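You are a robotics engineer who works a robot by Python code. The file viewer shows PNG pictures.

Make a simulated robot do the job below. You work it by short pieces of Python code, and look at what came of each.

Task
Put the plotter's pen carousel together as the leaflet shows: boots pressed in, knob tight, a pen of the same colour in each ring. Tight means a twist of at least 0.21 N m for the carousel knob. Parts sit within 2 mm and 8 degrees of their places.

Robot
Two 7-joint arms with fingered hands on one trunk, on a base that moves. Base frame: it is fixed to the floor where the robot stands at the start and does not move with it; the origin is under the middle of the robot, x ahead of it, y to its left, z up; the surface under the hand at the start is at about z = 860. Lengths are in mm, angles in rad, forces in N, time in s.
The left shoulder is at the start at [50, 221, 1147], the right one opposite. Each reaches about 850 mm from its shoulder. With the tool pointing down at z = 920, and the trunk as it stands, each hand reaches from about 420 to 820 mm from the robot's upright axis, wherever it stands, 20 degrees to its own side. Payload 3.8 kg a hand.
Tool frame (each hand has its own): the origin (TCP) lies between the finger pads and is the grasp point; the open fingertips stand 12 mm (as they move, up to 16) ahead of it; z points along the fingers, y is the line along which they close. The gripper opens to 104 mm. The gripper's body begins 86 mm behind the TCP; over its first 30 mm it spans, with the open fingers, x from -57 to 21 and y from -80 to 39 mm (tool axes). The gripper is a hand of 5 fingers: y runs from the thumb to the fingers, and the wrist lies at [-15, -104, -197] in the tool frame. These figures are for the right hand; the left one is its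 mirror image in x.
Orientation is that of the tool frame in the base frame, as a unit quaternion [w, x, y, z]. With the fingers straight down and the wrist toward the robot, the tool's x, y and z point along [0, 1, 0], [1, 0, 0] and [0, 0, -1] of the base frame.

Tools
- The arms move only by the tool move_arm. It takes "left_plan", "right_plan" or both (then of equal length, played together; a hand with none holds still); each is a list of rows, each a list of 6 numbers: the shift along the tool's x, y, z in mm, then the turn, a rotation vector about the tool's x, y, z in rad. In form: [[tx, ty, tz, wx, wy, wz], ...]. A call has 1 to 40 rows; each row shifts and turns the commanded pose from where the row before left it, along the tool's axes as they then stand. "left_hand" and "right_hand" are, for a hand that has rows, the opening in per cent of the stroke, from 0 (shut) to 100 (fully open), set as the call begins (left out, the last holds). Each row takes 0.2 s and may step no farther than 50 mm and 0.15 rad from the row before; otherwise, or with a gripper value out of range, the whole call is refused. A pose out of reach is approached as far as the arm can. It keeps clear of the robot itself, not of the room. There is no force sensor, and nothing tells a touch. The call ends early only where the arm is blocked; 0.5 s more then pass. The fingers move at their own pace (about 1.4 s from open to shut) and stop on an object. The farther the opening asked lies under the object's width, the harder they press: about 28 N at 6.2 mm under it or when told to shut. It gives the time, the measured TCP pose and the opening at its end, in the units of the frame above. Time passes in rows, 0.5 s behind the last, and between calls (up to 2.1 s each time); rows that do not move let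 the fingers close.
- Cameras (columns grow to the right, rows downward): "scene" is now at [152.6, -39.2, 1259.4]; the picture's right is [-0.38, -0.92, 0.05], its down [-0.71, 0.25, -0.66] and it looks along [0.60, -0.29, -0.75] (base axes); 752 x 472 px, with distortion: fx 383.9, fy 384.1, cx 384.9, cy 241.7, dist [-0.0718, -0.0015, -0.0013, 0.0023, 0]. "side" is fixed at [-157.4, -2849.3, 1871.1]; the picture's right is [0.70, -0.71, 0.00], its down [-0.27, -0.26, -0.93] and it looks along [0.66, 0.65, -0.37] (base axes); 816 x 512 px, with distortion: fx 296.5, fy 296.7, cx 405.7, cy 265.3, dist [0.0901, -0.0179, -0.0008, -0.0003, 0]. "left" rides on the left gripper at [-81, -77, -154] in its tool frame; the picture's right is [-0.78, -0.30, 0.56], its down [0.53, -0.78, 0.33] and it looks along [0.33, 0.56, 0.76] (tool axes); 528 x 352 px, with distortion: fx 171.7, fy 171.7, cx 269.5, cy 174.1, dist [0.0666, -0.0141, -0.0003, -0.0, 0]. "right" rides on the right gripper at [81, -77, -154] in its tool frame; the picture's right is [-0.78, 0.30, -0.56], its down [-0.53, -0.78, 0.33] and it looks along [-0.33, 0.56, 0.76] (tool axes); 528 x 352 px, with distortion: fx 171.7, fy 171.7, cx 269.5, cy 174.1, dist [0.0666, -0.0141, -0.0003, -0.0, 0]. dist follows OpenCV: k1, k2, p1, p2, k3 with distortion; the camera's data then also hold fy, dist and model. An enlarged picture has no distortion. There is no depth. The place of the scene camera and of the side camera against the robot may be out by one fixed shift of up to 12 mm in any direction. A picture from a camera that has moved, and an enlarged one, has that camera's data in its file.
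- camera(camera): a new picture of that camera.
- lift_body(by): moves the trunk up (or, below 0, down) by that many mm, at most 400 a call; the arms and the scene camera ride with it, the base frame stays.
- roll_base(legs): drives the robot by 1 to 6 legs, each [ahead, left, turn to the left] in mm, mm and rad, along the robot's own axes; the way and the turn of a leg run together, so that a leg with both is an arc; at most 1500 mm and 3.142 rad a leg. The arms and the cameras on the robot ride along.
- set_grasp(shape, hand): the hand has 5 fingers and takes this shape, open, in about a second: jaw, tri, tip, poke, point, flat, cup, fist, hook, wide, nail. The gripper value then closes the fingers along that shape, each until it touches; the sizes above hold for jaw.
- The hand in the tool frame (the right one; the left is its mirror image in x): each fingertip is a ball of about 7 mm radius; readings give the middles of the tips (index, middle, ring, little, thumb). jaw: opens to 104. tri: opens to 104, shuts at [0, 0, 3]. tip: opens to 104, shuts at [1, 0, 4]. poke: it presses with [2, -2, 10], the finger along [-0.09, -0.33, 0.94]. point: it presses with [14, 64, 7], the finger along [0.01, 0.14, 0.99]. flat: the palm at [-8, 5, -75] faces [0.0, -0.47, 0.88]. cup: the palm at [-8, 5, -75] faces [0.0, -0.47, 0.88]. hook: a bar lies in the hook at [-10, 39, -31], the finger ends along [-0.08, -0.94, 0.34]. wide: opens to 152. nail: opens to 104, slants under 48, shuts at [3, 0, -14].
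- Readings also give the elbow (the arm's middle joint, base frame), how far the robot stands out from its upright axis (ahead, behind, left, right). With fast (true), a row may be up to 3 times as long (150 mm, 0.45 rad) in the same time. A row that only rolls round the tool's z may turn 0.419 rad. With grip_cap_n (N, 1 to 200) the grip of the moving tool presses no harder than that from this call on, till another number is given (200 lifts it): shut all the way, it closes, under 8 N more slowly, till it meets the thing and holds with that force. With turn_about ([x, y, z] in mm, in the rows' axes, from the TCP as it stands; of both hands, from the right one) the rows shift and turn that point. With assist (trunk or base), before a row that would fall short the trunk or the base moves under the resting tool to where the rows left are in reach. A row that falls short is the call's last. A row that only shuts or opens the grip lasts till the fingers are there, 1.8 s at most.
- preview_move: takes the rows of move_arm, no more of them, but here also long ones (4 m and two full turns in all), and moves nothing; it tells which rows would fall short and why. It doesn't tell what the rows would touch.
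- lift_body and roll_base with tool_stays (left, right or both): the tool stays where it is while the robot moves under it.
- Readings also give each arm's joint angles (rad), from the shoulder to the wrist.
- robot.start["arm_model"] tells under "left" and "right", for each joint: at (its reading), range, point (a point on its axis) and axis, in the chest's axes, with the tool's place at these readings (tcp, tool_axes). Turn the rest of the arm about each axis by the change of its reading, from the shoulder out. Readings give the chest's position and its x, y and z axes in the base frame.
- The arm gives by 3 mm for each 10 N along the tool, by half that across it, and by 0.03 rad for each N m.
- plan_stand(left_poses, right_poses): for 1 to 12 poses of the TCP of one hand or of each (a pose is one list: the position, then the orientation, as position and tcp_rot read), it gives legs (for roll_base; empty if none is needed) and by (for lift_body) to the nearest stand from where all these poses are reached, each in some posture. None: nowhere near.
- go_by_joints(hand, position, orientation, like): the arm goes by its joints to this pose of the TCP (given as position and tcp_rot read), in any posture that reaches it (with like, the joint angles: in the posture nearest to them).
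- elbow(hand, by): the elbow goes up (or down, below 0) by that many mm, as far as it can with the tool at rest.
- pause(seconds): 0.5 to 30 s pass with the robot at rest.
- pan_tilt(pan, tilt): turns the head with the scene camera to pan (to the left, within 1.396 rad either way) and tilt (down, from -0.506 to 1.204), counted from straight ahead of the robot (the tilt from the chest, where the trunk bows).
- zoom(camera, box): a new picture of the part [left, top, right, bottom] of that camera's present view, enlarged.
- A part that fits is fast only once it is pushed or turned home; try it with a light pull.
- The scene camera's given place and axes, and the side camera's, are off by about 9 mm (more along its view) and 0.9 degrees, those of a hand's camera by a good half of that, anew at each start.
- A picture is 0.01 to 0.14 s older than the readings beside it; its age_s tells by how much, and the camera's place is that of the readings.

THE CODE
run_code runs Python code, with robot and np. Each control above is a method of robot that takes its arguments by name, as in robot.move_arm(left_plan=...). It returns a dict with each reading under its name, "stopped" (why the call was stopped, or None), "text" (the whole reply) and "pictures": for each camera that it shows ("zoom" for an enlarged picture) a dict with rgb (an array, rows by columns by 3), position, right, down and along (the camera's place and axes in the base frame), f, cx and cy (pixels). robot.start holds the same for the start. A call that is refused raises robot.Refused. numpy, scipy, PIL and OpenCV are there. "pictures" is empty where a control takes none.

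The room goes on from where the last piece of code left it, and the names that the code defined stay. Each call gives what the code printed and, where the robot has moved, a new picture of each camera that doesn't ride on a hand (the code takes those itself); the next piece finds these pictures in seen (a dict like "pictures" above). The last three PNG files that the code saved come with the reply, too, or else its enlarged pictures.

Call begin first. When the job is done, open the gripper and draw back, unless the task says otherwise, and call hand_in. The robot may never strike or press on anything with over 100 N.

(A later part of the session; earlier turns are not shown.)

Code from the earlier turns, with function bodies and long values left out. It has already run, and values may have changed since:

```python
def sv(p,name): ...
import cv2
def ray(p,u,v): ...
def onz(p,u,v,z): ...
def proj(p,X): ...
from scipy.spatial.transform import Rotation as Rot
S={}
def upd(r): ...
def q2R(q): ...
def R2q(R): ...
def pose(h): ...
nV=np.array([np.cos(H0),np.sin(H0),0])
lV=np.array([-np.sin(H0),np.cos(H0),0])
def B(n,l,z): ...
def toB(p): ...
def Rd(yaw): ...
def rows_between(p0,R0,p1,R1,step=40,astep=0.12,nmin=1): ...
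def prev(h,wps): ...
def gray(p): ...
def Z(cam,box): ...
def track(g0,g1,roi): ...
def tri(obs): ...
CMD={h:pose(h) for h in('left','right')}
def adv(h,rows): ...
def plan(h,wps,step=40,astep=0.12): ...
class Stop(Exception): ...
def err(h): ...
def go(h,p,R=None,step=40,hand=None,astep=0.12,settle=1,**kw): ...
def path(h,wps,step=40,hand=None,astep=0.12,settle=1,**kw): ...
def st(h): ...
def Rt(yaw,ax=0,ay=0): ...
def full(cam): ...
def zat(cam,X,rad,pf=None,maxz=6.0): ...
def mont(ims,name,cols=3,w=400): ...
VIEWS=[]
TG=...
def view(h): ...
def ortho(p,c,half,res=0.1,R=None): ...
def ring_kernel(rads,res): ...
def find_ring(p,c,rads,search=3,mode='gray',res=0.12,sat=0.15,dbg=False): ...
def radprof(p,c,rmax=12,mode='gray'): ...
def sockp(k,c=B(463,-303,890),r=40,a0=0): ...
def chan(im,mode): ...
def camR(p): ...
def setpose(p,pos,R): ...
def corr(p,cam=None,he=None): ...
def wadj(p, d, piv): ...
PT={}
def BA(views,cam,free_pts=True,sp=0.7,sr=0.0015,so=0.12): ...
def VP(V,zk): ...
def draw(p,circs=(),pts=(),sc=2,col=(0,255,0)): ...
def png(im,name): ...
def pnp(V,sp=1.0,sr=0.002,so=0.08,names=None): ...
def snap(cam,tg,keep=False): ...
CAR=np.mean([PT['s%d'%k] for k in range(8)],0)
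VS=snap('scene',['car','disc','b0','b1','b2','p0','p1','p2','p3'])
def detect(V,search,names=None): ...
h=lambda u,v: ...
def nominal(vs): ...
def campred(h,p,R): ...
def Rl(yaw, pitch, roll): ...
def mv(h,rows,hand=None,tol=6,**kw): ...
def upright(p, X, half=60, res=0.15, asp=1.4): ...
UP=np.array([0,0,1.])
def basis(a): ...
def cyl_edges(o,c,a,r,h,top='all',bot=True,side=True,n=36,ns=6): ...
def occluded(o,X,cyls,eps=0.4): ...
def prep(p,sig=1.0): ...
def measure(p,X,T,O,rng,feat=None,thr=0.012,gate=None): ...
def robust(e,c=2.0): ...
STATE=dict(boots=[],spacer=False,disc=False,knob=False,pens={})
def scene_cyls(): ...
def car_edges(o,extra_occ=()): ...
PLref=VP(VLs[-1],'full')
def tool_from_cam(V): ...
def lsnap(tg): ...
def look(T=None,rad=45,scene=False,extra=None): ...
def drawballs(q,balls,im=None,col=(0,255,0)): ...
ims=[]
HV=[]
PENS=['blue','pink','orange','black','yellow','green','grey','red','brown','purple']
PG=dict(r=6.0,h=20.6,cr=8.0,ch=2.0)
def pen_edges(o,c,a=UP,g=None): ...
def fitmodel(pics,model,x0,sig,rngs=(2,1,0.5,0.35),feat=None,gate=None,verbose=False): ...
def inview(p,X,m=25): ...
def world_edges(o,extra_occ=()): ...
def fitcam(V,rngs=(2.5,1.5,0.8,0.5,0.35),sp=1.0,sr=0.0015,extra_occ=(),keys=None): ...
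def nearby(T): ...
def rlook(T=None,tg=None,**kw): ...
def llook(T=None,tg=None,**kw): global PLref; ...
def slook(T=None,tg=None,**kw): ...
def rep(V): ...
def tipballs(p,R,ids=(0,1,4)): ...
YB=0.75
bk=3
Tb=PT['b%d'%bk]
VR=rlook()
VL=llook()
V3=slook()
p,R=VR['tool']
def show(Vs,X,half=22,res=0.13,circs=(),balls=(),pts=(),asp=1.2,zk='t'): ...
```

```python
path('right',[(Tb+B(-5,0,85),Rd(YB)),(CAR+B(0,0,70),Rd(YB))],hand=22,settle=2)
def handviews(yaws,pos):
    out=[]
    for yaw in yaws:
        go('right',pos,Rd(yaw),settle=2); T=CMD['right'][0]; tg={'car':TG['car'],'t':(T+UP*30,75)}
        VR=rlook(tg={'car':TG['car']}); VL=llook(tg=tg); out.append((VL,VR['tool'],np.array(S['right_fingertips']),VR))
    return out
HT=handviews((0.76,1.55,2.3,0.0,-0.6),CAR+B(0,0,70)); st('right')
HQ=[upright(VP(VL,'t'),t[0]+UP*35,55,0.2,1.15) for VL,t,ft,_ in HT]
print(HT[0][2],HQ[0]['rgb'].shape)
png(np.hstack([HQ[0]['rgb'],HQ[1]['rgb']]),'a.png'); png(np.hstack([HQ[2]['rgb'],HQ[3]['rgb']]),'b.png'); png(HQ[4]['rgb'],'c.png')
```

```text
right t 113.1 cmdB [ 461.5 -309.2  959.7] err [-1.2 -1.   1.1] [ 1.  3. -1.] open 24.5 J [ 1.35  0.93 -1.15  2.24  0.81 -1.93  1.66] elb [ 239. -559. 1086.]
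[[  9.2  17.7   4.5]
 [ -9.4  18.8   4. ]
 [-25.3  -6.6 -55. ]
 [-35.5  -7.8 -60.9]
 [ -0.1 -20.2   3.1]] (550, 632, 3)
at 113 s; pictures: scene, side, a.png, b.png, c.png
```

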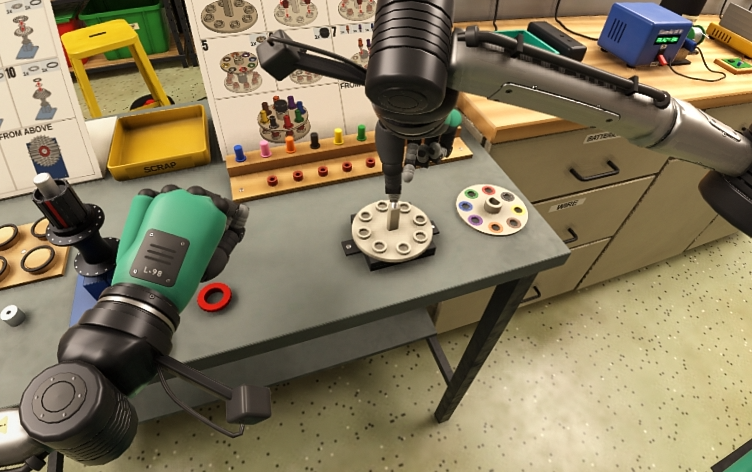

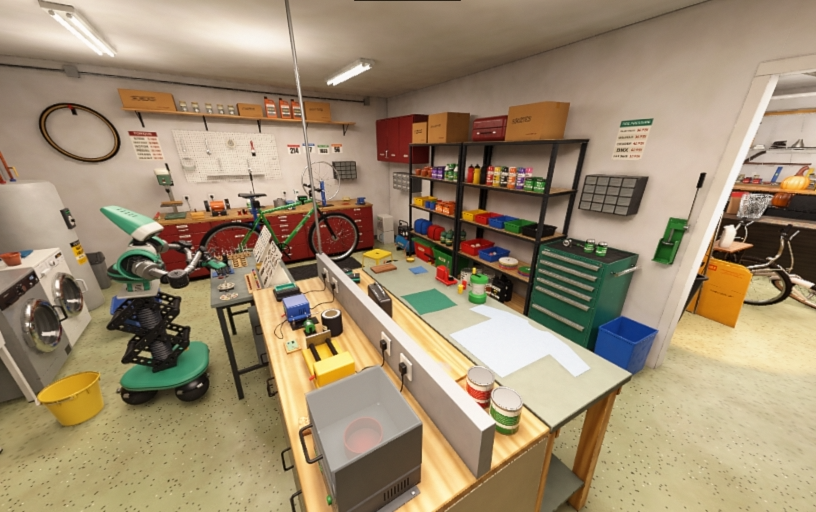

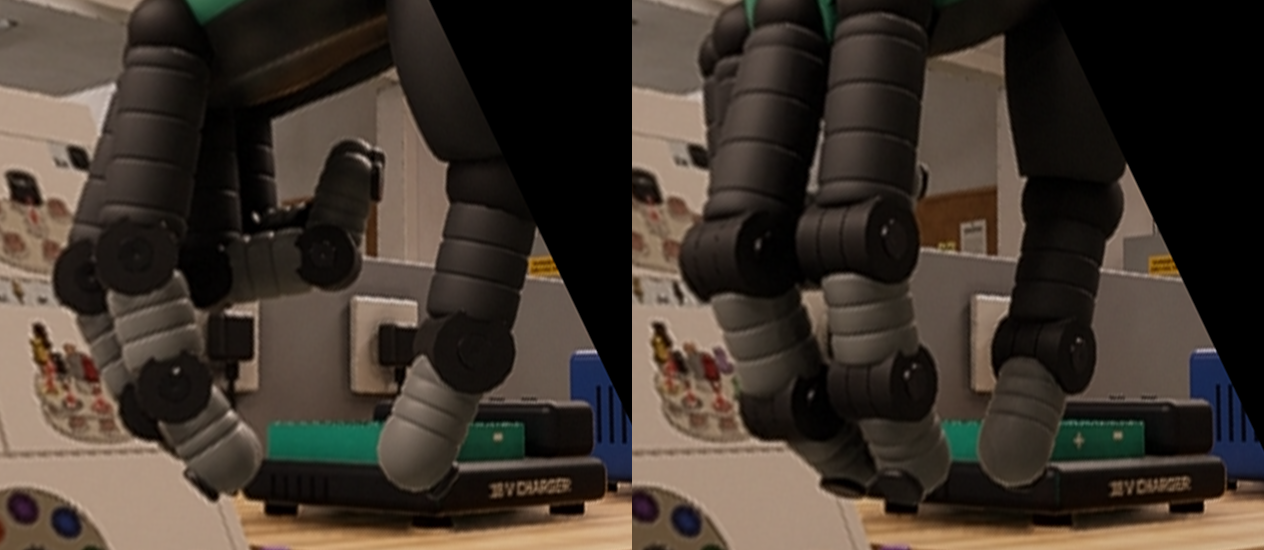

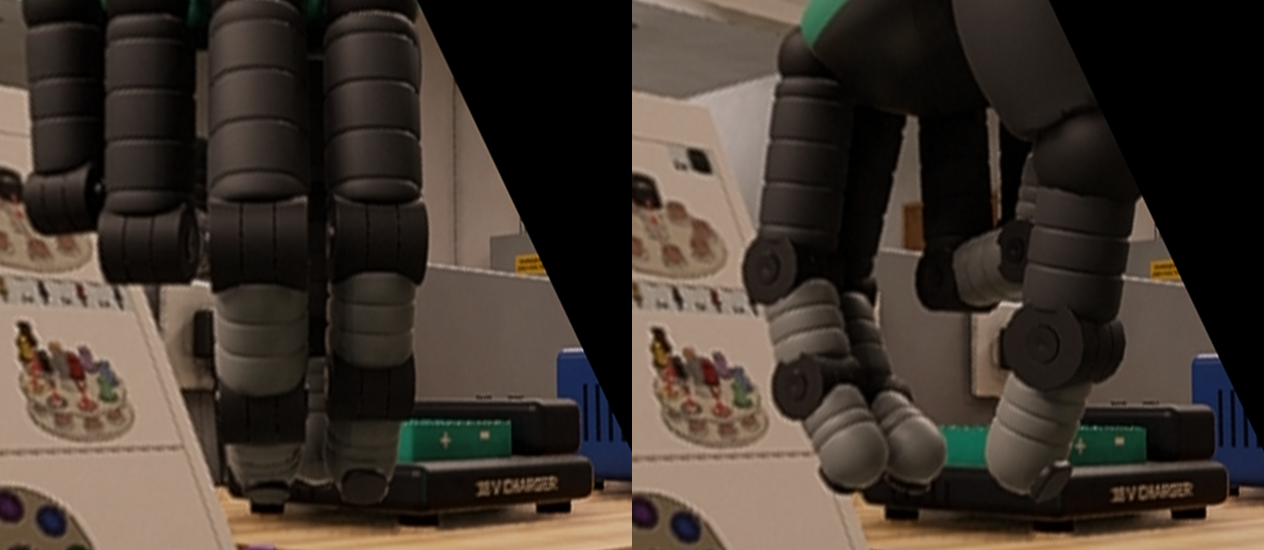

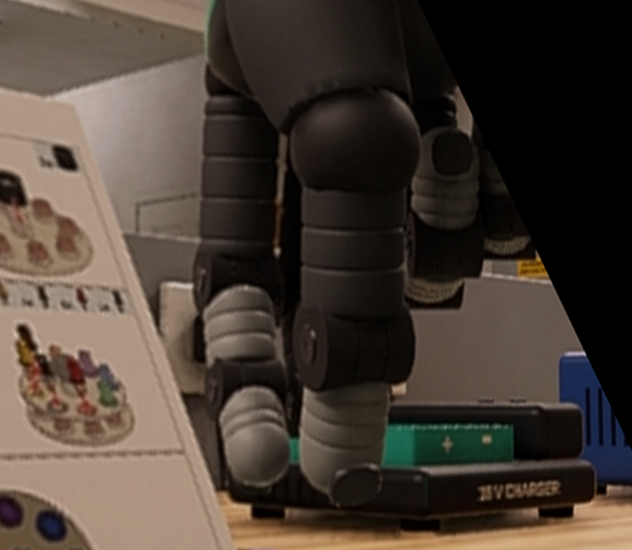

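```python
def intool(q,t):
    p,R=t; return setpose(q,R.T@(q['position']-p),R.T@camR(q))
HQt=[intool(q,h[1]) for q,h in zip(HQ,HT)]
J={'iM':[(0,170,30),(2,375,-15)],'iP':[(0,137,258),(2,378,243)],'iD':[(0,175,390),(2,372,393)],
   'mP':[(0,93,277),(2,258,244)],'mD':[(0,152,408),(2,260,415)],
   'rP':[(0,200,270),(2,146,245)],'rD':[(0,330,258),(4,445,250)],'lP':[(0,258,228),(2,62,200)],
   'tI':[(0,470,350),(4,357,348)],'tM':[(0,490,185),(4,355,142)]}
JT={}
for k,o in J.items():
    X,e=tri([(HQt[i],u,v) for i,u,v in o]); JT[k]=X; print(k,X.round(1),e)
```

```text
iM [ 10.8  29.1 -83.5] [1.52, 1.52]
iP [ 11.6  34.2 -36.9] [0.07, 0.07]
iD [ 10.6  26.7 -11.3] [0.46, 0.46]
mP [ -8.6  46.  -35.2] [0.15, 0.15]
mD [-8.9 33.5 -7.7] [0.79, 0.79]
rP [-30.3  25.7 -38.4] [0.8, 0.8]
rD [-26.2  -3.1 -40.8] [0.6, 0.6]
lP [-48.3  13.5 -49.6] [1.62, 1.62]
tI [ -0.7 -30.8 -19.4] [0.57, 0.57]
tM [  0.4 -35.2 -54. ] [0.88, 0.88]
at 113 s; pictures: none, as the robot has not moved
```

```python
def hand_spheres(shape='tri',gap=23.0):
    d=(gap-23.0)/2
    ch=[]
    if shape=='tri':
        ch.append([((11,29,-84),9.5),((11.6,34.2+.55*d,-36.9),9.3),((10.6,26.7+.85*d,-11.3),8.3),((9.2,17.7+d,1.9),7.0)])
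        ch.append([((-9,36,-84),9.5),((-8.6,46+.55*d,-35.2),9.5),((-8.9,33.5+.85*d,-7.7),8.3),((-9.2,18.5+d,1.7),7.0)])
    else:
        ch.append([((9,29,-84),9.5),((5,35+.55*d,-36.5),9.3),((2.5,28.5+.85*d,-10.5),8.3),((0.5,17.7+d,1.6),7.0)])
        ch.append([((-9,36,-84),9.5),((-10,33,-32),9.5),((-9,3,-31.6),8.3),((-8.5,-4,-48),7.0)])
    ch.append([((-29,30,-84),9.3),((-30,25.7,-38.4),9.3),((-26.2,-3.1,-40.8),8.3),((-25,-7,-57),7)])
    ch.append([((-47,20,-90),8.3),((-48.3,13.5,-49.6),8.3),((-40,-6,-47),7.5),((-36,-8,-63),6.5)])
    ch.append([((0,-40,-100),17),((0.4,-35.2-.5*d,-54),12),((-0.7,-30.8-.85*d,-19.4),10.5),((0,-19.5-d,0.7),8.0)])
    P=[];Rr=[];nm=[]
    for ci,c in enumerate(ch):
        for j in range(3):
            for t in np.linspace(0,1,8):
                P.append(np.array(c[j][0])*(1-t)+np.array(c[j+1][0])*t); Rr.append(c[j][1]*(1-t)+c[j+1][1]*t); nm.append('imrlt'[ci]+'%.1f'%(j+t))
    return np.array(P),np.array(Rr),nm
def dcyl(X,c,r,h):
    dr=np.hypot(X[:,0]-c[0],X[:,1]-c[1])-r; dz=np.maximum(X[:,2]-c[2],c[2]-h-X[:,2])
    return np.where((dr<0)&(dz<0),np.maximum(dr,dz),np.hypot(np.maximum(dr,0),np.maximum(dz,0)))
def drack(X):
    b=toB(X); n=b[:,0]-(648.3+(b[:,1]+115.7)*0.0229); dn=np.maximum(-n,n-32); dz=b[:,2]-891.6
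    return np.where((dn<0)&(dz<0),np.maximum(dn,dz),np.hypot(np.maximum(dn,0),np.maximum(dz,0)))
def dleaf(X):
    b=toB(X); return ((706.9+(b[:,1]+402)*0.0229+(b[:,2]-892.5)*0.58)-b[:,0])*0.865
def clear(p,R,hs,obs):
    P,Rr,nm=hs; X=p+P@R.T; best=(99,'')
    for k,f in obs.items():
        d=f(X)-Rr; i=d.argmin()
        if d[i]<best[0]: best=(round(float(d[i]),1),k+':'+nm[i])
    return best
def cylf(c,r,h): return lambda X:dcyl(X,c,r,h)
def rack_obs(skip=None):
    o={'rack':drack,'leaf':dleaf}
    for c in STATE['rack']:
        if c!=skip: o[c]=cylf(PT['p_'+c],5.9,23)
    for k in STATE['tray']:
        if k!=skip: o['b%d'%k]=cylf(PT['b%d'%k],7.5,10)
    return o
hs=hand_spheres('tri',22)
for y in np.arange(-1.2,2.0,0.2):
    R=Rd(y); print('%.1f'%y,clear(PT['b3']-R[:,1]*1.5,R,hs,rack_obs(3)),end='; ')
print()
hs=hand_spheres('tri',19)
order=[4,6,0,2,1,3,5,7]
for i,k in enumerate(order):
    ob={'shaft':cylf(CAR+UP*34,8,40),'stud':cylf(CAR+UP*47,4,14)}
    for j in order[:i]: ob['B%d'%j]=cylf(PT['s%d'%j]+UP*9.3,7.5,10)
    print(k,[('%.1f'%y,clear(PT['s%d'%k]+UP*9-Rd(y)[:,1]*1.5,Rd(y),hs,ob)[0]) for y in np.arange(-0.6,2.4,0.2)])
```

```text
-1.2 (-2.1, 'b4:m2.3'); -1.0 (0.1, 'b4:m2.3'); -0.8 (-0.6, 'rack:i2.0'); -0.6 (-2.0, 'rack:i2.0'); -0.4 (-3.2, 'rack:m1.9'); -0.2 (-5.8, 'rack:m1.9'); -0.0 (-7.6, 'rack:m2.0'); 0.2 (-9.6, 'yellow:m1.1'); 0.4 (-8.2, 'rack:m2.0'); 0.6 (-6.6, 'rack:m2.0'); 0.8 (-4.4, 'rack:m1.9'); 1.0 (-0.9, 'yellow:r1.0'); 1.2 (2.5, 'b2:i2.4'); 1.4 (1.0, 'b4:t2.7'); 1.6 (-0.5, 'b2:m2.1'); 1.8 (-2.1, 'b2:m2.3'); 
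4 [('-0.6', -4.9), ('-0.4', -7.0), ('-0.2', -4.9), ('0.0', -8.9), ('0.2', -13.8), ('0.4', -9.2), ('0.6', -2.6), ('0.8', -8.9), ('1.0', -8.1), ('1.2', -4.0), ('1.4', -0.7), ('1.6', 1.1), ('1.8', 1.5), ('2.0', 3.8), ('2.2', 8.3)]
6 [('-0.6', 16.6), ('-0.4', 19.5), ('-0.2', 21.8), ('0.0', 18.5), ('0.2', 15.0), ('0.4', 10.5), ('0.6', 5.0), ('0.8', -0.8), ('1.0', -5.4), ('1.2', -7.1), ('1.4', -4.3), ('1.6', -10.0), ('1.8', -13.9), ('2.0', -8.2), ('2.2', -3.8)]
0 [('-0.6', 2.7), ('-0.4', -3.4), ('-0.2', -8.4), ('0.0', -10.0), ('0.2', -6.7), ('0.4', -1.1), ('0.6', 5.1), ('0.8', 11.4), ('1.0', 17.1), ('1.2', 20.0), ('1.4', 21.4), ('1.6', 18.0), ('1.8', 14.5), ('2.0', 9.7), ('2.2', 4.1)]
2 [('-0.6', -8.9), ('-0.4', -4.6), ('-0.2', -1.1), ('0.0', 1.0), ('0.2', 1.5), ('0.4', 3.1), ('0.6', 7.6), ('0.8', 8.0), ('1.0', 1.7), ('1.2', -4.2), ('1.4', -9.0), ('1.6', -9.8), ('1.8', -5.9), ('2.0', -0.2), ('2.2', 6.0)]
1 [('-0.6', -5.0), ('-0.4', -5.3), ('-0.2', -4.1), ('0.0', -1.2), ('0.2', 2.2), ('0.4', -3.8), ('0.6', -8.7), ('0.8', -9.9), ('1.0', -6.3), ('1.2', -0.6), ('1.4', 0.9), ('1.6', -2.5), ('1.8', -4.8), ('2.0', -5.2), ('2.2', -3.6)]
3 [('-0.6', -13.6), ('-0.4', -9.8), ('-0.2', -3.3), ('0.0', -8.9), ('0.2', -8.5), ('0.4', -4.3), ('0.6', -5.3), ('0.8', -5.6), ('1.0', -4.8), ('1.2', -5.3), ('1.4', -3.8), ('1.6', -0.7), ('1.8', 1.3), ('2.0', -4.6), ('2.2', -9.2)]
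5 [('-0.6', -1.4), ('-0.4', -2.9), ('-0.2', -5.2), ('0.0', -5.6), ('0.2', -5.1), ('0.4', -7.0), ('0.6', -4.6), ('0.8', -9.4), ('1.0', -13.9), ('1.2', -8.7), ('1.4', -3.4), ('1.6', -8.9), ('1.8', -8.0), ('2.0', -3.6), ('2.2', -5.5)]
7 [('-0.6', -7.0), ('-0.4', -1.5), ('-0.2', 1.5), ('0.0', -2.1), ('0.2', -4.6), ('0.4', -5.3), ('0.6', -3.9), ('0.8', -3.0), ('1.0', -1.0), ('1.2', -3.4), ('1.4', -5.4), ('1.6', -5.6), ('1.8', -5.7), ('2.0', -7.0), ('2.2', -4.0)]
at 113 s; pictures: none, as the robot has not moved
```

```python
def best_yaws(pos_fn,hs,ob,tilt=0,ax=0,rng=(-0.7,2.25)):
    r=[(clear(pos_fn(Rt(y,ax,tilt)),Rt(y,ax,tilt),hs,ob),round(float(y),2)) for y in np.arange(rng[0],rng[1],0.05)]
    pk=[r[i] for i in range(len(r)) if r[i][0][0]>=r[max(i-1,0)][0][0] and r[i][0][0]>=r[min(i+1,len(r)-1)][0][0]]
    pk.sort(key=lambda a:-a[0][0]); return [(y,c[0],c[1]) for c,y in pk[:3]]
for shape,tilt,up in (('tri',0,3),('tip',0,1),('tip',0.2,1),('tip',-0.2,1)):
    print(shape,tilt,up,'littlefinger z',(Rt(0,0,tilt)@[-48,13,-50])[2].round())
    off=1.5 if shape=='tri' else 0
    print('  pick',best_yaws(lambda R:PT['b3']-R[:,1]*off,hand_spheres(shape,22),rack_obs(3),tilt,rng=(-1,1.8)))
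    hs=hand_spheres(shape,17 if shape=='tri' else 19)
    for i,k in enumerate(order):
        ob={'shaft':cylf(CAR+UP*34,8,40),'stud':cylf(CAR+UP*47,4,14)}
        for j in order[:i]: ob['B%d'%j]=cylf(PT['s%d'%j]+UP*9.3,7.5,10)
        print('  ',k,best_yaws(lambda R:PT['s%d'%k]+UP*(9+up)-R[:,1]*off,hs,ob,tilt))
```

```text
tri 0 3 littlefinger z 50.0
  pick [(1.2, 2.5, 'b2:i2.4'), (1.25, 2.5, 'b4:t2.7'), (-0.95, 1.0, 'b4:m2.3')]
   4 [(2.2, 9.1, 'stud:r2.0'), (1.7, 2.7, 'stud:r2.0'), (-0.7, -1.9, 'shaft:i1.6')]
   6 [(-0.3, 22.9, 'shaft:i3.0'), (2.2, -2.8, 'stud:r1.0'), (1.4, -2.9, 'stud:i1.0')]
   0 [(1.25, 22.7, 'shaft:t3.0'), (-0.7, 5.9, 'shaft:t2.0')]
   2 [(0.7, 10.7, 'stud:r2.0'), (2.2, 6.2, 'shaft:t1.9'), (0.15, 2.7, 'stud:r2.0')]
   1 [(1.35, 3.1, 'B0:t2.9'), (0.15, 2.8, 'B2:t3.0'), (2.2, -1.3, 'B0:t3.0')]
   3 [(1.75, 3.1, 'shaft:t2.0'), (0.5, -1.5, 'B2:m2.6'), (1.0, -2.4, 'B2:m2.7')]
   5 [(-0.55, 1.7, 'B6:i2.7'), (2.05, -1.4, 'stud:r1.4'), (1.4, -2.3, 'stud:r1.0')]
   7 [(-0.25, 3.4, 'shaft:t1.9'), (1.05, 1.7, 'B0:m2.4'), (2.2, -2.6, 'shaft:m1.4')]
tip 0 1 littlefinger z 50.0
  pick [(-1.0, 6.3, 'rack:i1.9'), (1.2, 3.3, 'b2:i2.3'), (1.75, 2.7, 'b4:t2.7')]
   4 [(2.2, 9.9, 'stud:r2.0'), (-0.7, 4.3, 'shaft:i1.4'), (1.65, 2.0, 'stud:r2.0')]
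   6 [(-0.05, 27.1, 'shaft:t3.0'), (0.0, 27.1, 'shaft:i3.0'), (2.1, -2.6, 'stud:m1.0')]
   0 [(1.55, 27.4, 'shaft:i3.0'), (-0.7, 5.8, 'shaft:t1.9')]
   2 [(0.7, 10.9, 'shaft:t2.0'), (2.2, 6.1, 'shaft:t1.9'), (-0.7, -7.9, 'stud:r1.0')]
   1 [(1.3, 2.7, 'shaft:t1.9'), (0.2, 2.4, 'shaft:t1.9'), (-0.7, -1.9, 'B2:t2.9')]
   3 [(1.75, 2.8, 'B4:t2.9'), (0.7, 0.3, 'B2:i2.6'), (-0.25, -2.3, 'stud:m1.0')]
   5 [(0.1, 3.3, 'B6:i2.7'), (2.2, -0.7, 'B4:i2.6'), (-0.7, -1.7, 'B6:i2.6')]
   7 [(-0.25, 3.1, 'B6:t2.9'), (1.65, 3.0, 'B0:i2.7'), (1.7, 3.0, 'shaft:i1.4')]
tip 0.2 1 littlefinger z 39.0
  pick [(-1.0, 8.3, 'rack:i2.0'), (0.65, -1.4, 'green:l1.1'), (1.4, -1.7, 'yellow:l1.6')]
   4 [(-0.7, 8.7, 'shaft:i2.0'), (2.2, 8.0, 'shaft:t1.7'), (0.75, -3.7, 'stud:r1.0')]
   6 [(-0.05, 27.0, 'shaft:t3.0'), (1.8, -5.1, 'stud:m1.0'), (2.2, -6.6, 'stud:m0.9')]
   0 [(1.55, 27.1, 'shaft:i3.0'), (-0.7, 0.8, 'shaft:t1.7')]
   2 [(2.2, 10.2, 'shaft:t2.1'), (0.6, 7.4, 'stud:r2.3'), (0.05, -6.3, 'stud:r2.1')]
   1 [(1.2, 4.1, 'shaft:t2.0'), (0.05, 1.0, 'B2:t2.9'), (2.2, -1.9, 'B0:t2.9')]
   3 [(1.65, 1.0, 'shaft:t1.7'), (-0.05, -3.1, 'stud:r1.0'), (1.05, -3.5, 'B4:t2.9')]
   5 [(0.2, 4.6, 'B6:i2.6'), (-0.7, -1.2, 'B6:i2.6'), (1.5, -3.4, 'stud:m0.9')]
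   7 [(1.8, 4.9, 'shaft:i1.6'), (-0.35, 4.1, 'B6:t2.7'), (0.75, -0.3, 'B6:t2.9')]
tip -0.2 1 littlefinger z 59.0
  pick [(0.9, 6.9, 'yellow:r1.0'), (-1.0, 3.9, 'rack:i1.9'), (1.75, 2.2, 'b4:t2.6')]
   4 [(2.2, 14.6, 'stud:r2.0'), (1.55, 10.8, 'stud:r1.7'), (0.45, -0.0, 'stud:r1.0')]
   6 [(0.0, 26.2, 'shaft:i1.3'), (2.0, 0.4, 'stud:r1.0'), (1.5, -5.5, 'shaft:i1.4')]
   0 [(1.55, 25.9, 'B6:t2.1'), (-0.7, 9.8, 'shaft:t2.0')]
   2 [(0.65, 14.9, 'stud:r2.0'), (0.0, 10.8, 'stud:l1.9'), (2.2, 0.9, 'shaft:t1.7')]
   1 [(0.25, 3.5, 'B2:t2.7'), (0.3, 3.5, 'shaft:t2.0'), (1.45, 1.3, 'B0:t2.9')]
   3 [(1.85, 4.0, 'B4:t2.7'), (0.7, 0.6, 'B2:i2.6'), (-0.35, 0.3, 'stud:r1.0')]
   5 [(0.0, 1.5, 'shaft:i1.3'), (1.2, 0.3, 'stud:m1.0'), (2.2, -0.5, 'B4:i2.6')]
   7 [(1.55, 1.6, 'B0:i2.7'), (-0.15, 1.0, 'shaft:t1.7'), (0.75, -1.1, 'B0:i2.6')]
at 113 s; pictures: none, as the robot has not moved
```

```python
def correct(target,n=2,tol=0.35,zkeep=False,**kw):
    """bring the true TCP to target by hand-camera fixes"""
    for i in range(n+1):
        V=rlook(); d=target-V['tool'][0]
        if zkeep: d[2]=0
        if np.linalg.norm(d)<tol or i==n: break
        if np.linalg.norm(d)>6: raise Stop('large correction %s'%toB(d))
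        go('right',CMD['right'][0]+d,None,settle=1,**kw)
    return V
def boot_down(bk,yaw=1.22):
    Tb=PT['b%d'%bk]; R=Rd(yaw); G=Tb-R[:,1]*1.7; G[2]=882.0
    p=CMD['right'][0]
    path('right',[(np.r_[p[:2],max(p[2],965)],None),(np.r_[G[:2],965]-nV*15,R),(G+UP*50,R),(G+UP*14,R,18)],hand=22,settle=2)
    V=correct(G+UP*14); rep(V)
    go('right',CMD['right'][0]+(G-V['tool'][0]),None,step=5,settle=1)
    V=rlook(); rep(V); return V,G
bk=3
VR,G=boot_down(bk); st('right'); VL=llook(); V3=slook()
png(show([VL,V3,VR],PT['b%d'%bk],22,0.12,[(PT['b%d'%bk],7.5)],tipballs(*VR['tool'])),'a.png')
```

```text
q (512, 797, 0.12) true [ 611.34 -295.12  896.02] true-cmd [-1.85  0.6   0.45] rot [3.86 5.18 2.83] true-read [-0.6   0.01  1.02]
q (500, 788, 0.12) true [ 610.73 -294.47  882.6 ] true-cmd [-2.25  0.83  1.04] rot [4.13 5.67 2.53] true-read [-0.33  1.69  0.1 ]
right t 119.9 cmdB [ 613.  -295.3  881.6] err [-1.9 -0.9  0.9] [4. 8. 4.] open 24.5 J [ 1.31  0.68 -1.07  1.19  1.68 -1.22 -0.87] elb [ 280. -507. 1061.]
at 120 s; pictures: scene, side, a.png
```

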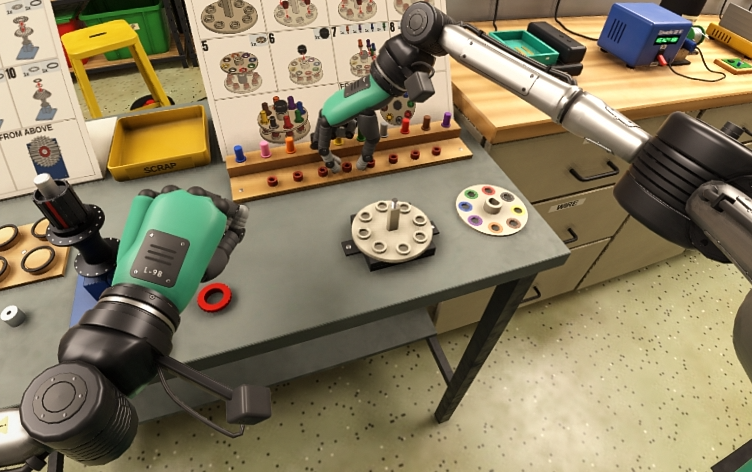

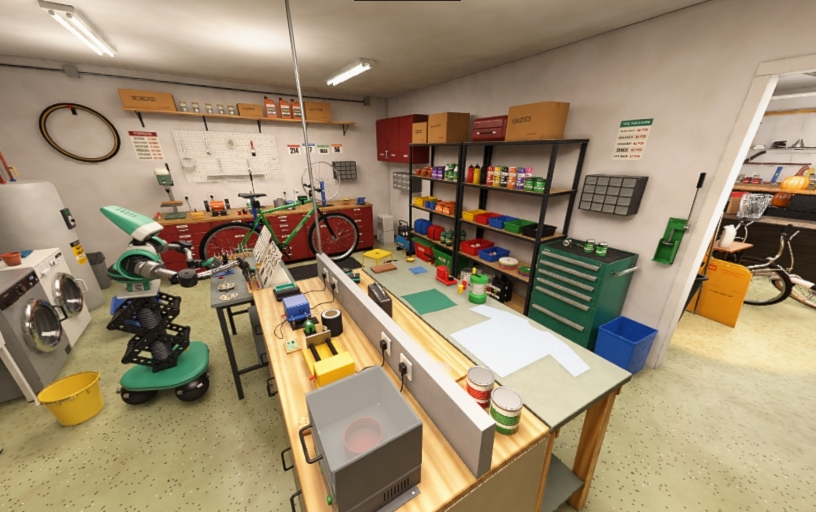

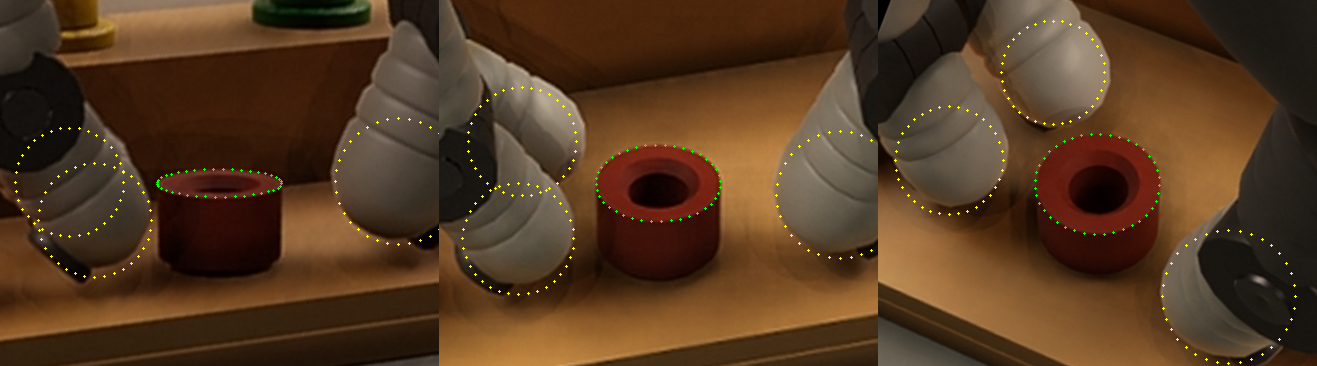

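```python
go('right',CMD['right'][0]-UP*1.0,None); VR=rlook(); rep(VR)
mv('right',[[0]*6]*4,hand=0,grip_cap_n=10); print(S['right_opening'],S['right_fingertips'])
VR=rlook(); rep(VR); VL=llook(); V3=slook()
png(show([VL,V3,VR],PT['b%d'%bk],22,0.12,[(PT['b%d'%bk],7.5)],tipballs(*VR['tool'])),'a.png')
```

```text
q (477, 785, 0.12) true [ 610.88 -294.4   882.36] true-cmd [-2.1   0.9   1.81] rot [3.73 4.9  2.58] true-read [-0.28  1.74  0.16]
6.7 [[8.4, 8.7, 4.5], [-10.1, 8.3, 3.9], [-24.7, -7.3, -63.7], [-35.7, -6.1, -68.2], [0.1, -11.2, 1.8]]
q (489, 785, 0.11) true [ 610.78 -294.59  882.05] true-cmd [-2.19  0.7   1.5 ] rot [3.93 5.59 2.84] true-read [-0.32  1.76  0.05]
at 122 s; pictures: scene, side, a.png
```

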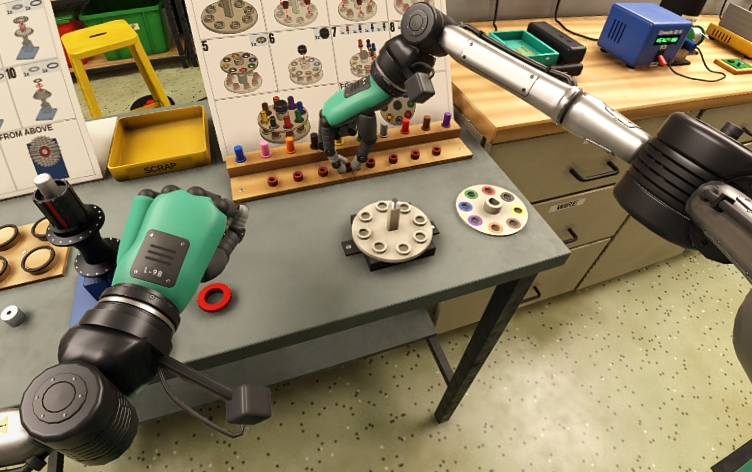

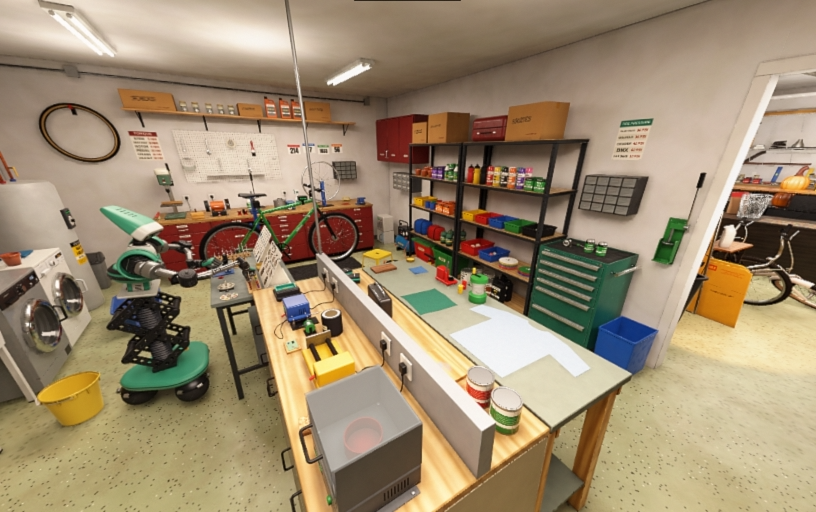

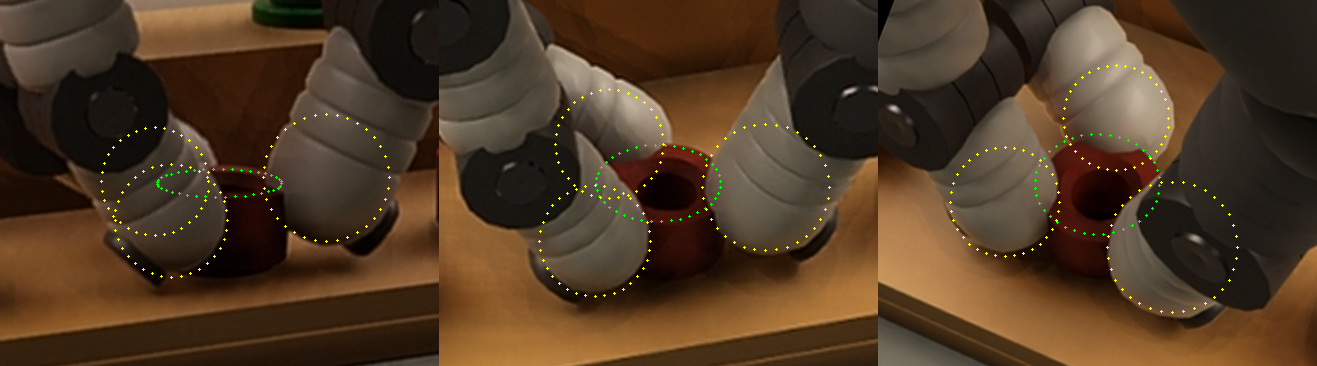

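```python
go('right',CMD['right'][0]+UP*10,None,step=3,settle=0); go('right',CMD['right'][0]+UP*20,None,step=8,settle=2); print(S['right_opening'],S['right_fingertips'])
STATE['tray'].remove(bk)
VR=rlook(); rep(VR); VL=llook(); V3=slook()
p,R=VR['tool']; c=p+R@np.array([0,1.2,0])
png(show([VL,V3,VR],c-UP*8,22,0.12,[(c,7.5)]),'a.png')
```

```text
7.3 [[8.4, 8.7, 4.5], [-10.1, 8.3, 3.9], [-25.1, -4.8, -66.4], [-37.0, -4.9, -71.4], [0.1, -11.2, 1.8]]
q (507, 786, 0.11) true [ 610.31 -294.57  912.96] true-cmd [-2.66  0.73  2.4 ] rot [3.89 4.89 2.48] true-read [1.79 0.04 0.06]
at 125 s; pictures: scene, side, a.png
```

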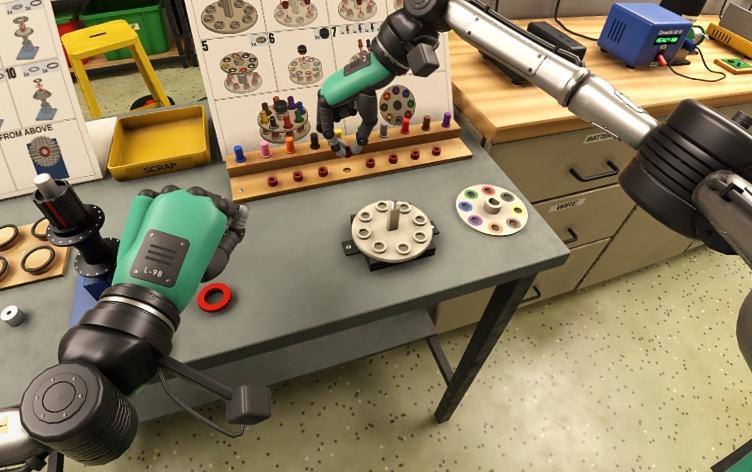

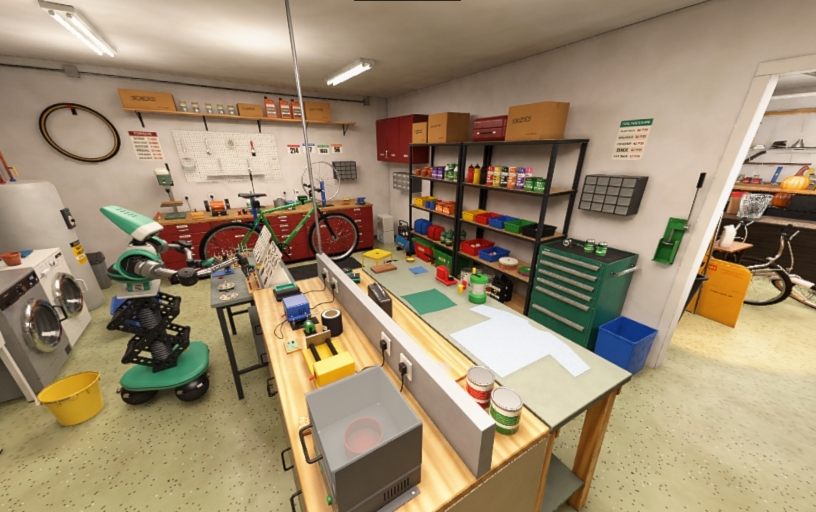

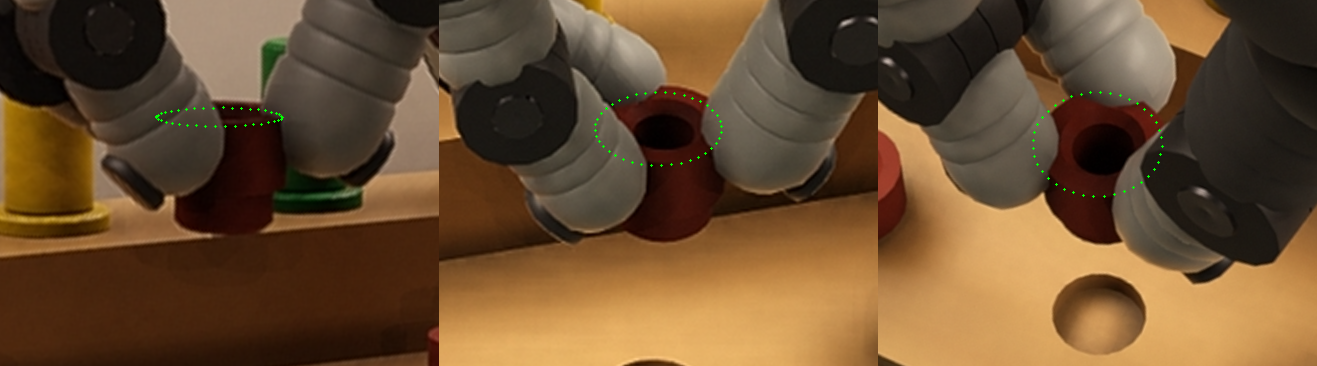

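```python
def axis_of(a,b):
    v=UP+a*nV+b*lV; return v/np.linalg.norm(v)
def sph_occ(o,X,C,Rr):
    d=o-X; d/=np.linalg.norm(d,axis=1,keepdims=True); w=C[None]-X[:,None]; t=np.einsum('ijk,ik->ij',w,d)
    dist=np.linalg.norm(w-t[...,None]*d[:,None],axis=2)
    return (dist<Rr[None]+0.2).any(1) if False else ((dist<Rr[None]+0.2)&(t>-3)).any(1)
def hand_world(tool,shape):
    ft=np.array(S['right_fingertips']); gap=(ft[0,1]-ft[4,1])-14.2
    P,Rr,_=hand_spheres(shape,gap); return tool[0]+P@tool[1].T,Rr
BG=dict(r=7.5,h=9.0,sr=5.95,sh=5.0)
def boot_model(hand=None,occ=(),g=None):
    cache={}
    def f(x,o):
        gg=g(x) if g else BG
        c=x[:3]; a=axis_of(x[3],x[4])
        E=[cyl_edges(o,c,a,gg['r'],gg['h'],top='back',n=48,ns=8),cyl_edges(o,c-a*gg['h'],a,gg['sr'],gg['sh'],top=None,n=48,ns=6)]
        X,T,O,K=[np.concatenate(z) for z in zip(*E)]
        m=~occluded(o,X,[(c,a,gg['r']-0.1,gg['h'])]+list(occ))
        if hand is not None: m&=~sph_occ(o,X,*hand)
        return X[m],T[m],O[m]
    return f
RED=(-1,1,0)
redgate=lambda i,o:(i[...,0]-i[...,1]>0.45)&(o[...,0]-o[...,1]<0.45)
def drawm(q,model,x,im=None,col=(0,255,0)):
    im=np.ascontiguousarray(q['rgb']).copy() if im is None else im
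    for u,v in proj(q,model(x,q['position'])[0]):
        if abs(u)<1e4 and abs(v)<1e4: cv2.circle(im,(int(round(u)),int(round(v))),1,col,-1)
    return im
def showm(Vs,X,model,x,half=20,res=0.11,circs=(),asp=1.1,zk='t'):
    ims=[]
    for V in Vs:
        q=upright(VP(V,zk),X,half,res,asp); ims.append(drawm(q,model,x,draw(q,circs,sc=1,col=(0,255,255))))
    return np.hstack(ims)
def look3(T=None):
    return llook(T),slook(T),rlook(T)
YP={4:2.15,6:0.0,0:1.25,2:0.7,1:1.35,3:1.75,5:-0.55,7:-0.25}
sk=2; R=Rd(YP[sk]); Sx=PT['s%d'%sk]; H=Sx+UP*(14+6)-R[:,1]*1.0
path('right',[(CMD['right'][0]*[1,1,0]+UP*965,None),(np.r_[H[:2],965],R),(H+UP*15,R,20),(H,R,8)],settle=2); st('right')
Vs=look3(); rep(Vs[2]); print([V['q'] for V in Vs]); p,R=Vs[2]['tool']
mod=boot_model(hand_world((p,R),'tri'),scene_cyls(),g=lambda x:dict(r=7.5,h=x[5],sr=x[6],sh=x[7]))
x,sd,q=fitmodel([VP(V,'t') for V in Vs],mod,np.r_[p+R@[0,0.8,-0.5],0,0,9,5.95,5],[1.5,1.5,1.5,.1,.1,.5,.3,.7],feat=RED,gate=redgate)
print(toB(x[:3]-Sx),x[3:],sd,q,'in tool',R.T@(x[:3]-p))
png(showm(Vs,Sx+UP*10,mod,x,circs=[(Sx,9.5)]),'a.png')
```

```text
right t 127.5 cmdB [ 461.6 -269.9  909.7] err [-0.8  0.9  1.2] [5. 3. 7.] open 6.4 J [ 1.19  1.16 -1.13  2.17  1.21 -1.02  0.29] elb [ 177. -601. 1089.]
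q (171, 423, 0.16) true [ 460.14 -269.31  910.26] true-cmd [-1.49  0.63  0.6 ] rot [3.9  3.4  5.84] true-read [-0.66 -0.31 -0.64]
[(333, 639, 0.13), (181, 270, 0.07), (171, 423, 0.16)]
[-1.71  0.45 20.97] [-0.02  0.04  8.5   5.9   4.71] [0.18 0.16 0.13 0.02 0.01 0.19 0.06 0.18] [(30, 53), (26, 43), (18, 36)] in tool [ 0.01  0.72 -0.36]
at 128 s; pictures: scene, side, a.png
```

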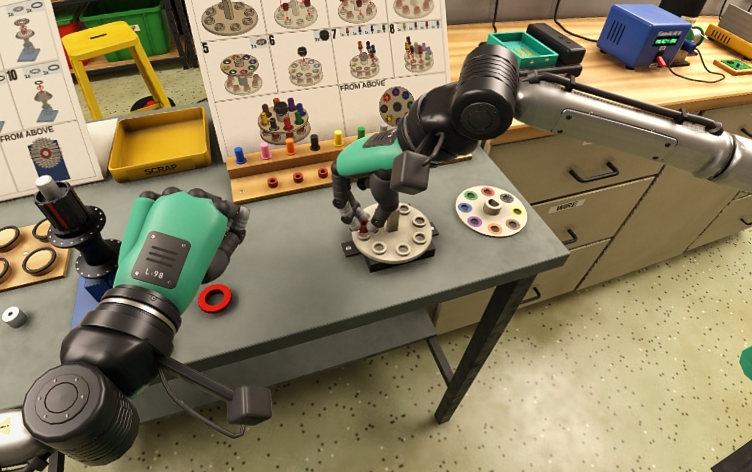

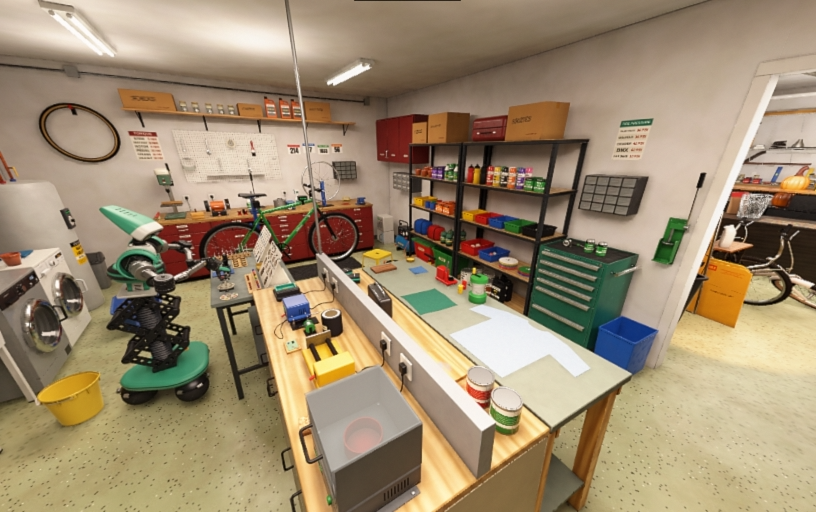

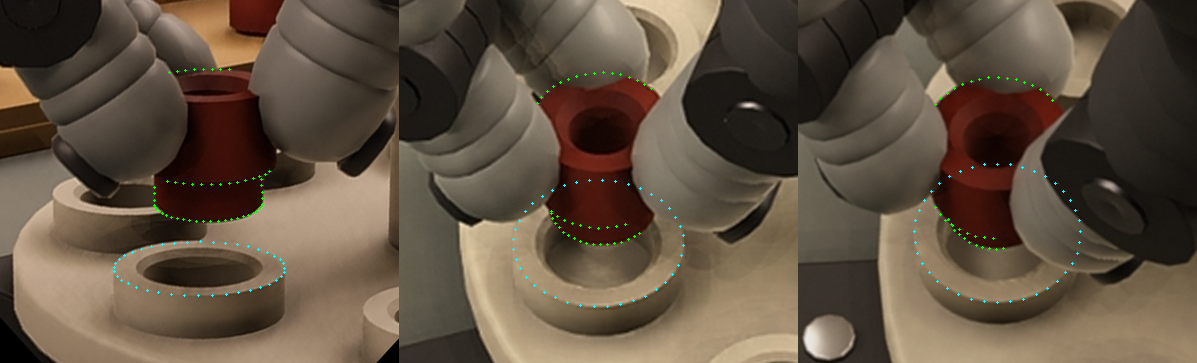

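```python
BG.update(h=9.0,sr=5.9,sh=4.6)
def boot_fit(sk,intool=(0,0.8,-0.4),shape='tri',occ=True):
    Sx=PT['s%d'%sk]; Vs=look3(); p,R=Vs[2]['tool']
    mod=boot_model(hand_world((p,R),shape),scene_cyls())
    x,sd,q=fitmodel([VP(V,'t') for V in Vs],mod,np.r_[p+R@np.array(intool),0,0],[1.2,1.2,1.2,.06,.06],feat=RED,gate=redgate)
    a=axis_of(x[3],x[4]); bot=x[:3]-a*13.6
    print('camq',[V['q'][:2] for V in Vs],'bottom-socket',toB(bot-Sx),'tilt',x[3:],'sd',sd[:3],q,'in tool',R.T@(x[:3]-p),'true-cmd',toB(p-CMD['right'][0]))
    return dict(Vs=Vs,x=x,bot=bot,mod=mod,it=R.T@(x[:3]-p),q=q,sd=sd,a=a)
def bshow(F,sk,dz=6): return showm(F['Vs'],PT['s%d'%sk]+UP*dz,F['mod'],F['x'],circs=[(PT['s%d'%sk],9.5)])
bot=x[:3]-axis_of(x[3],x[4])*13.4
go('right',CMD['right'][0]+(Sx+UP*2.5-bot),None,step=4); F=boot_fit(sk); im1=bshow(F,sk)
d=Sx+UP*2.0-F['bot']
if np.linalg.norm(d[:2])>0.3:
    go('right',CMD['right'][0]+d,None,step=4); F=boot_fit(sk,F['it']); im1=bshow(F,sk)
d=Sx-UP*2.5-F['bot']
assert np.linalg.norm(d[:2])<0.6
go('right',CMD['right'][0]+d*[0.5,0.5,1],None,step=1.5); F=boot_fit(sk,F['it'])
png(np.vstack([im1,bshow(F,sk)]),'a.png')
```

```text
camq [(315, 638), (193, 270), (160, 432)] bottom-socket [-0.03 -0.39  3.68] tilt [-0.06  0.03] sd [0.18 0.16 0.08] [(27, 54), (27, 45), (19, 35)] in tool [ 0.07  0.42 -0.57] true-cmd [-1.75  0.2   1.76]
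camq [(310, 639), (188, 270), (149, 439)] bottom-socket [-0.5   0.89  2.55] tilt [-0.05  0.04] sd [0.2  0.15 0.08] [(30, 54), (25, 44), (15, 36)] in tool [ 0.36  0.41 -1.08] true-cmd [-1.98  1.01  1.8 ]
Traceback (most recent call last):
  File "code44", line 17, in <module>
    assert np.linalg.norm(d[:2])<0.6
           ^^^^^^^^^^^^^^^^^^^^^^^^^
AssertionError
at 129 s; pictures: scene, side, 591_zoom.png, 593_zoom.png, 594_zoom.png
```

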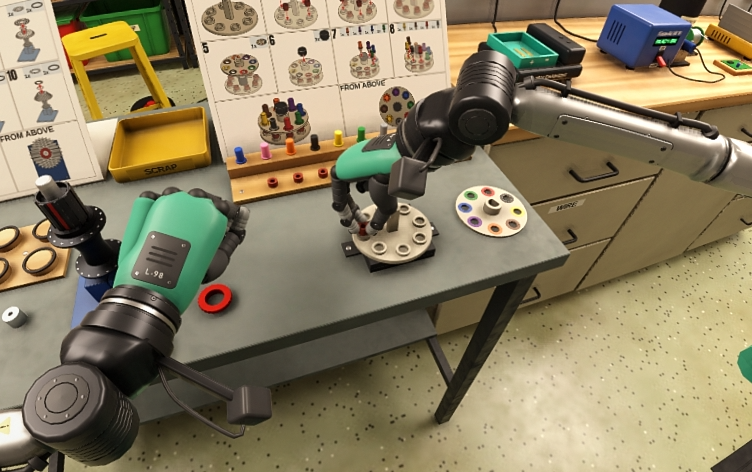

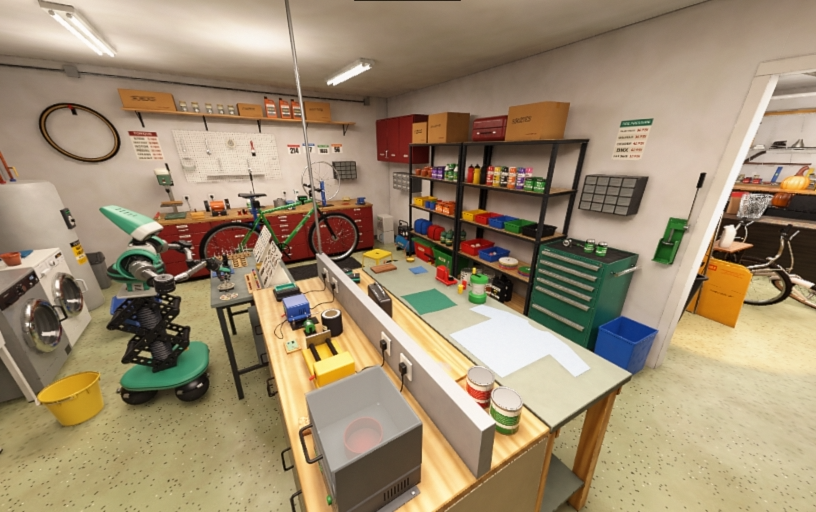

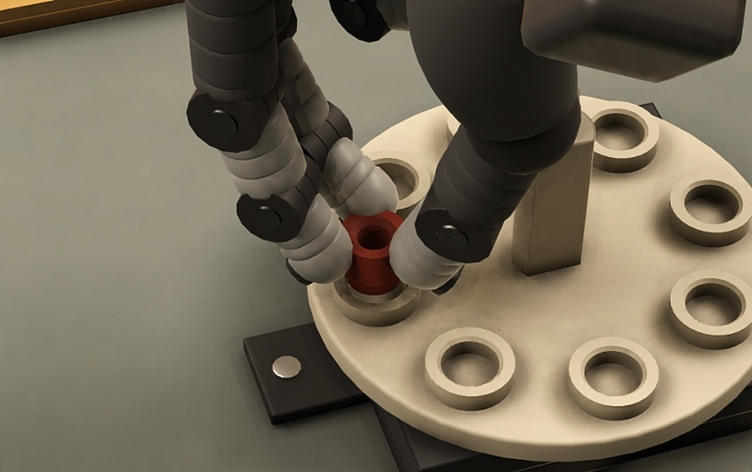

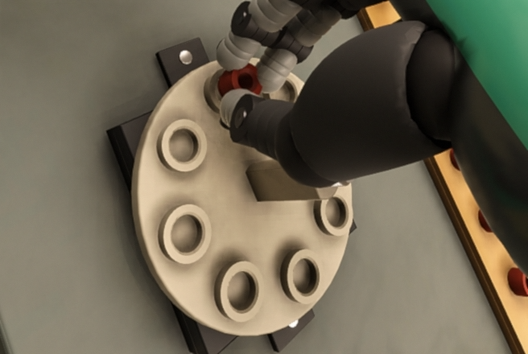

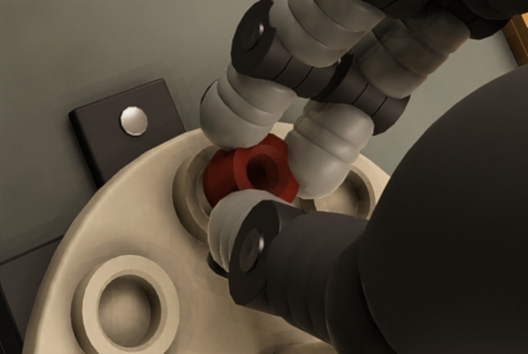

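```python
# mean offset of the spigot from the commanded TCP over the three fixes
off=F['bot']-CMD['right'][0]; off_mean=off-(B(-1.98,1.01,1.8)-B(-1.74,0.61,1.4))
tgt=Sx-off_mean
go('right',np.r_[tgt[:2],CMD['right'][0][2]-1.0],None,step=1.5,settle=0)
go('right',tgt-UP*2.5,None,step=1.2); F=boot_fit(sk,F['it'])
png(bshow(F,sk),'a.png')
```

```text
camq [(291, 639), (190, 270), (132, 443)] bottom-socket [-0.5   0.06 -2.29] tilt [-0.02 -0.01] sd [0.14 0.11 0.08] [(16, 34), (13, 32), (16, 30)] in tool [-0.07  0.34 -0.28] true-cmd [-1.96  0.47  2.43]
at 131 s; pictures: scene, side, a.png
```

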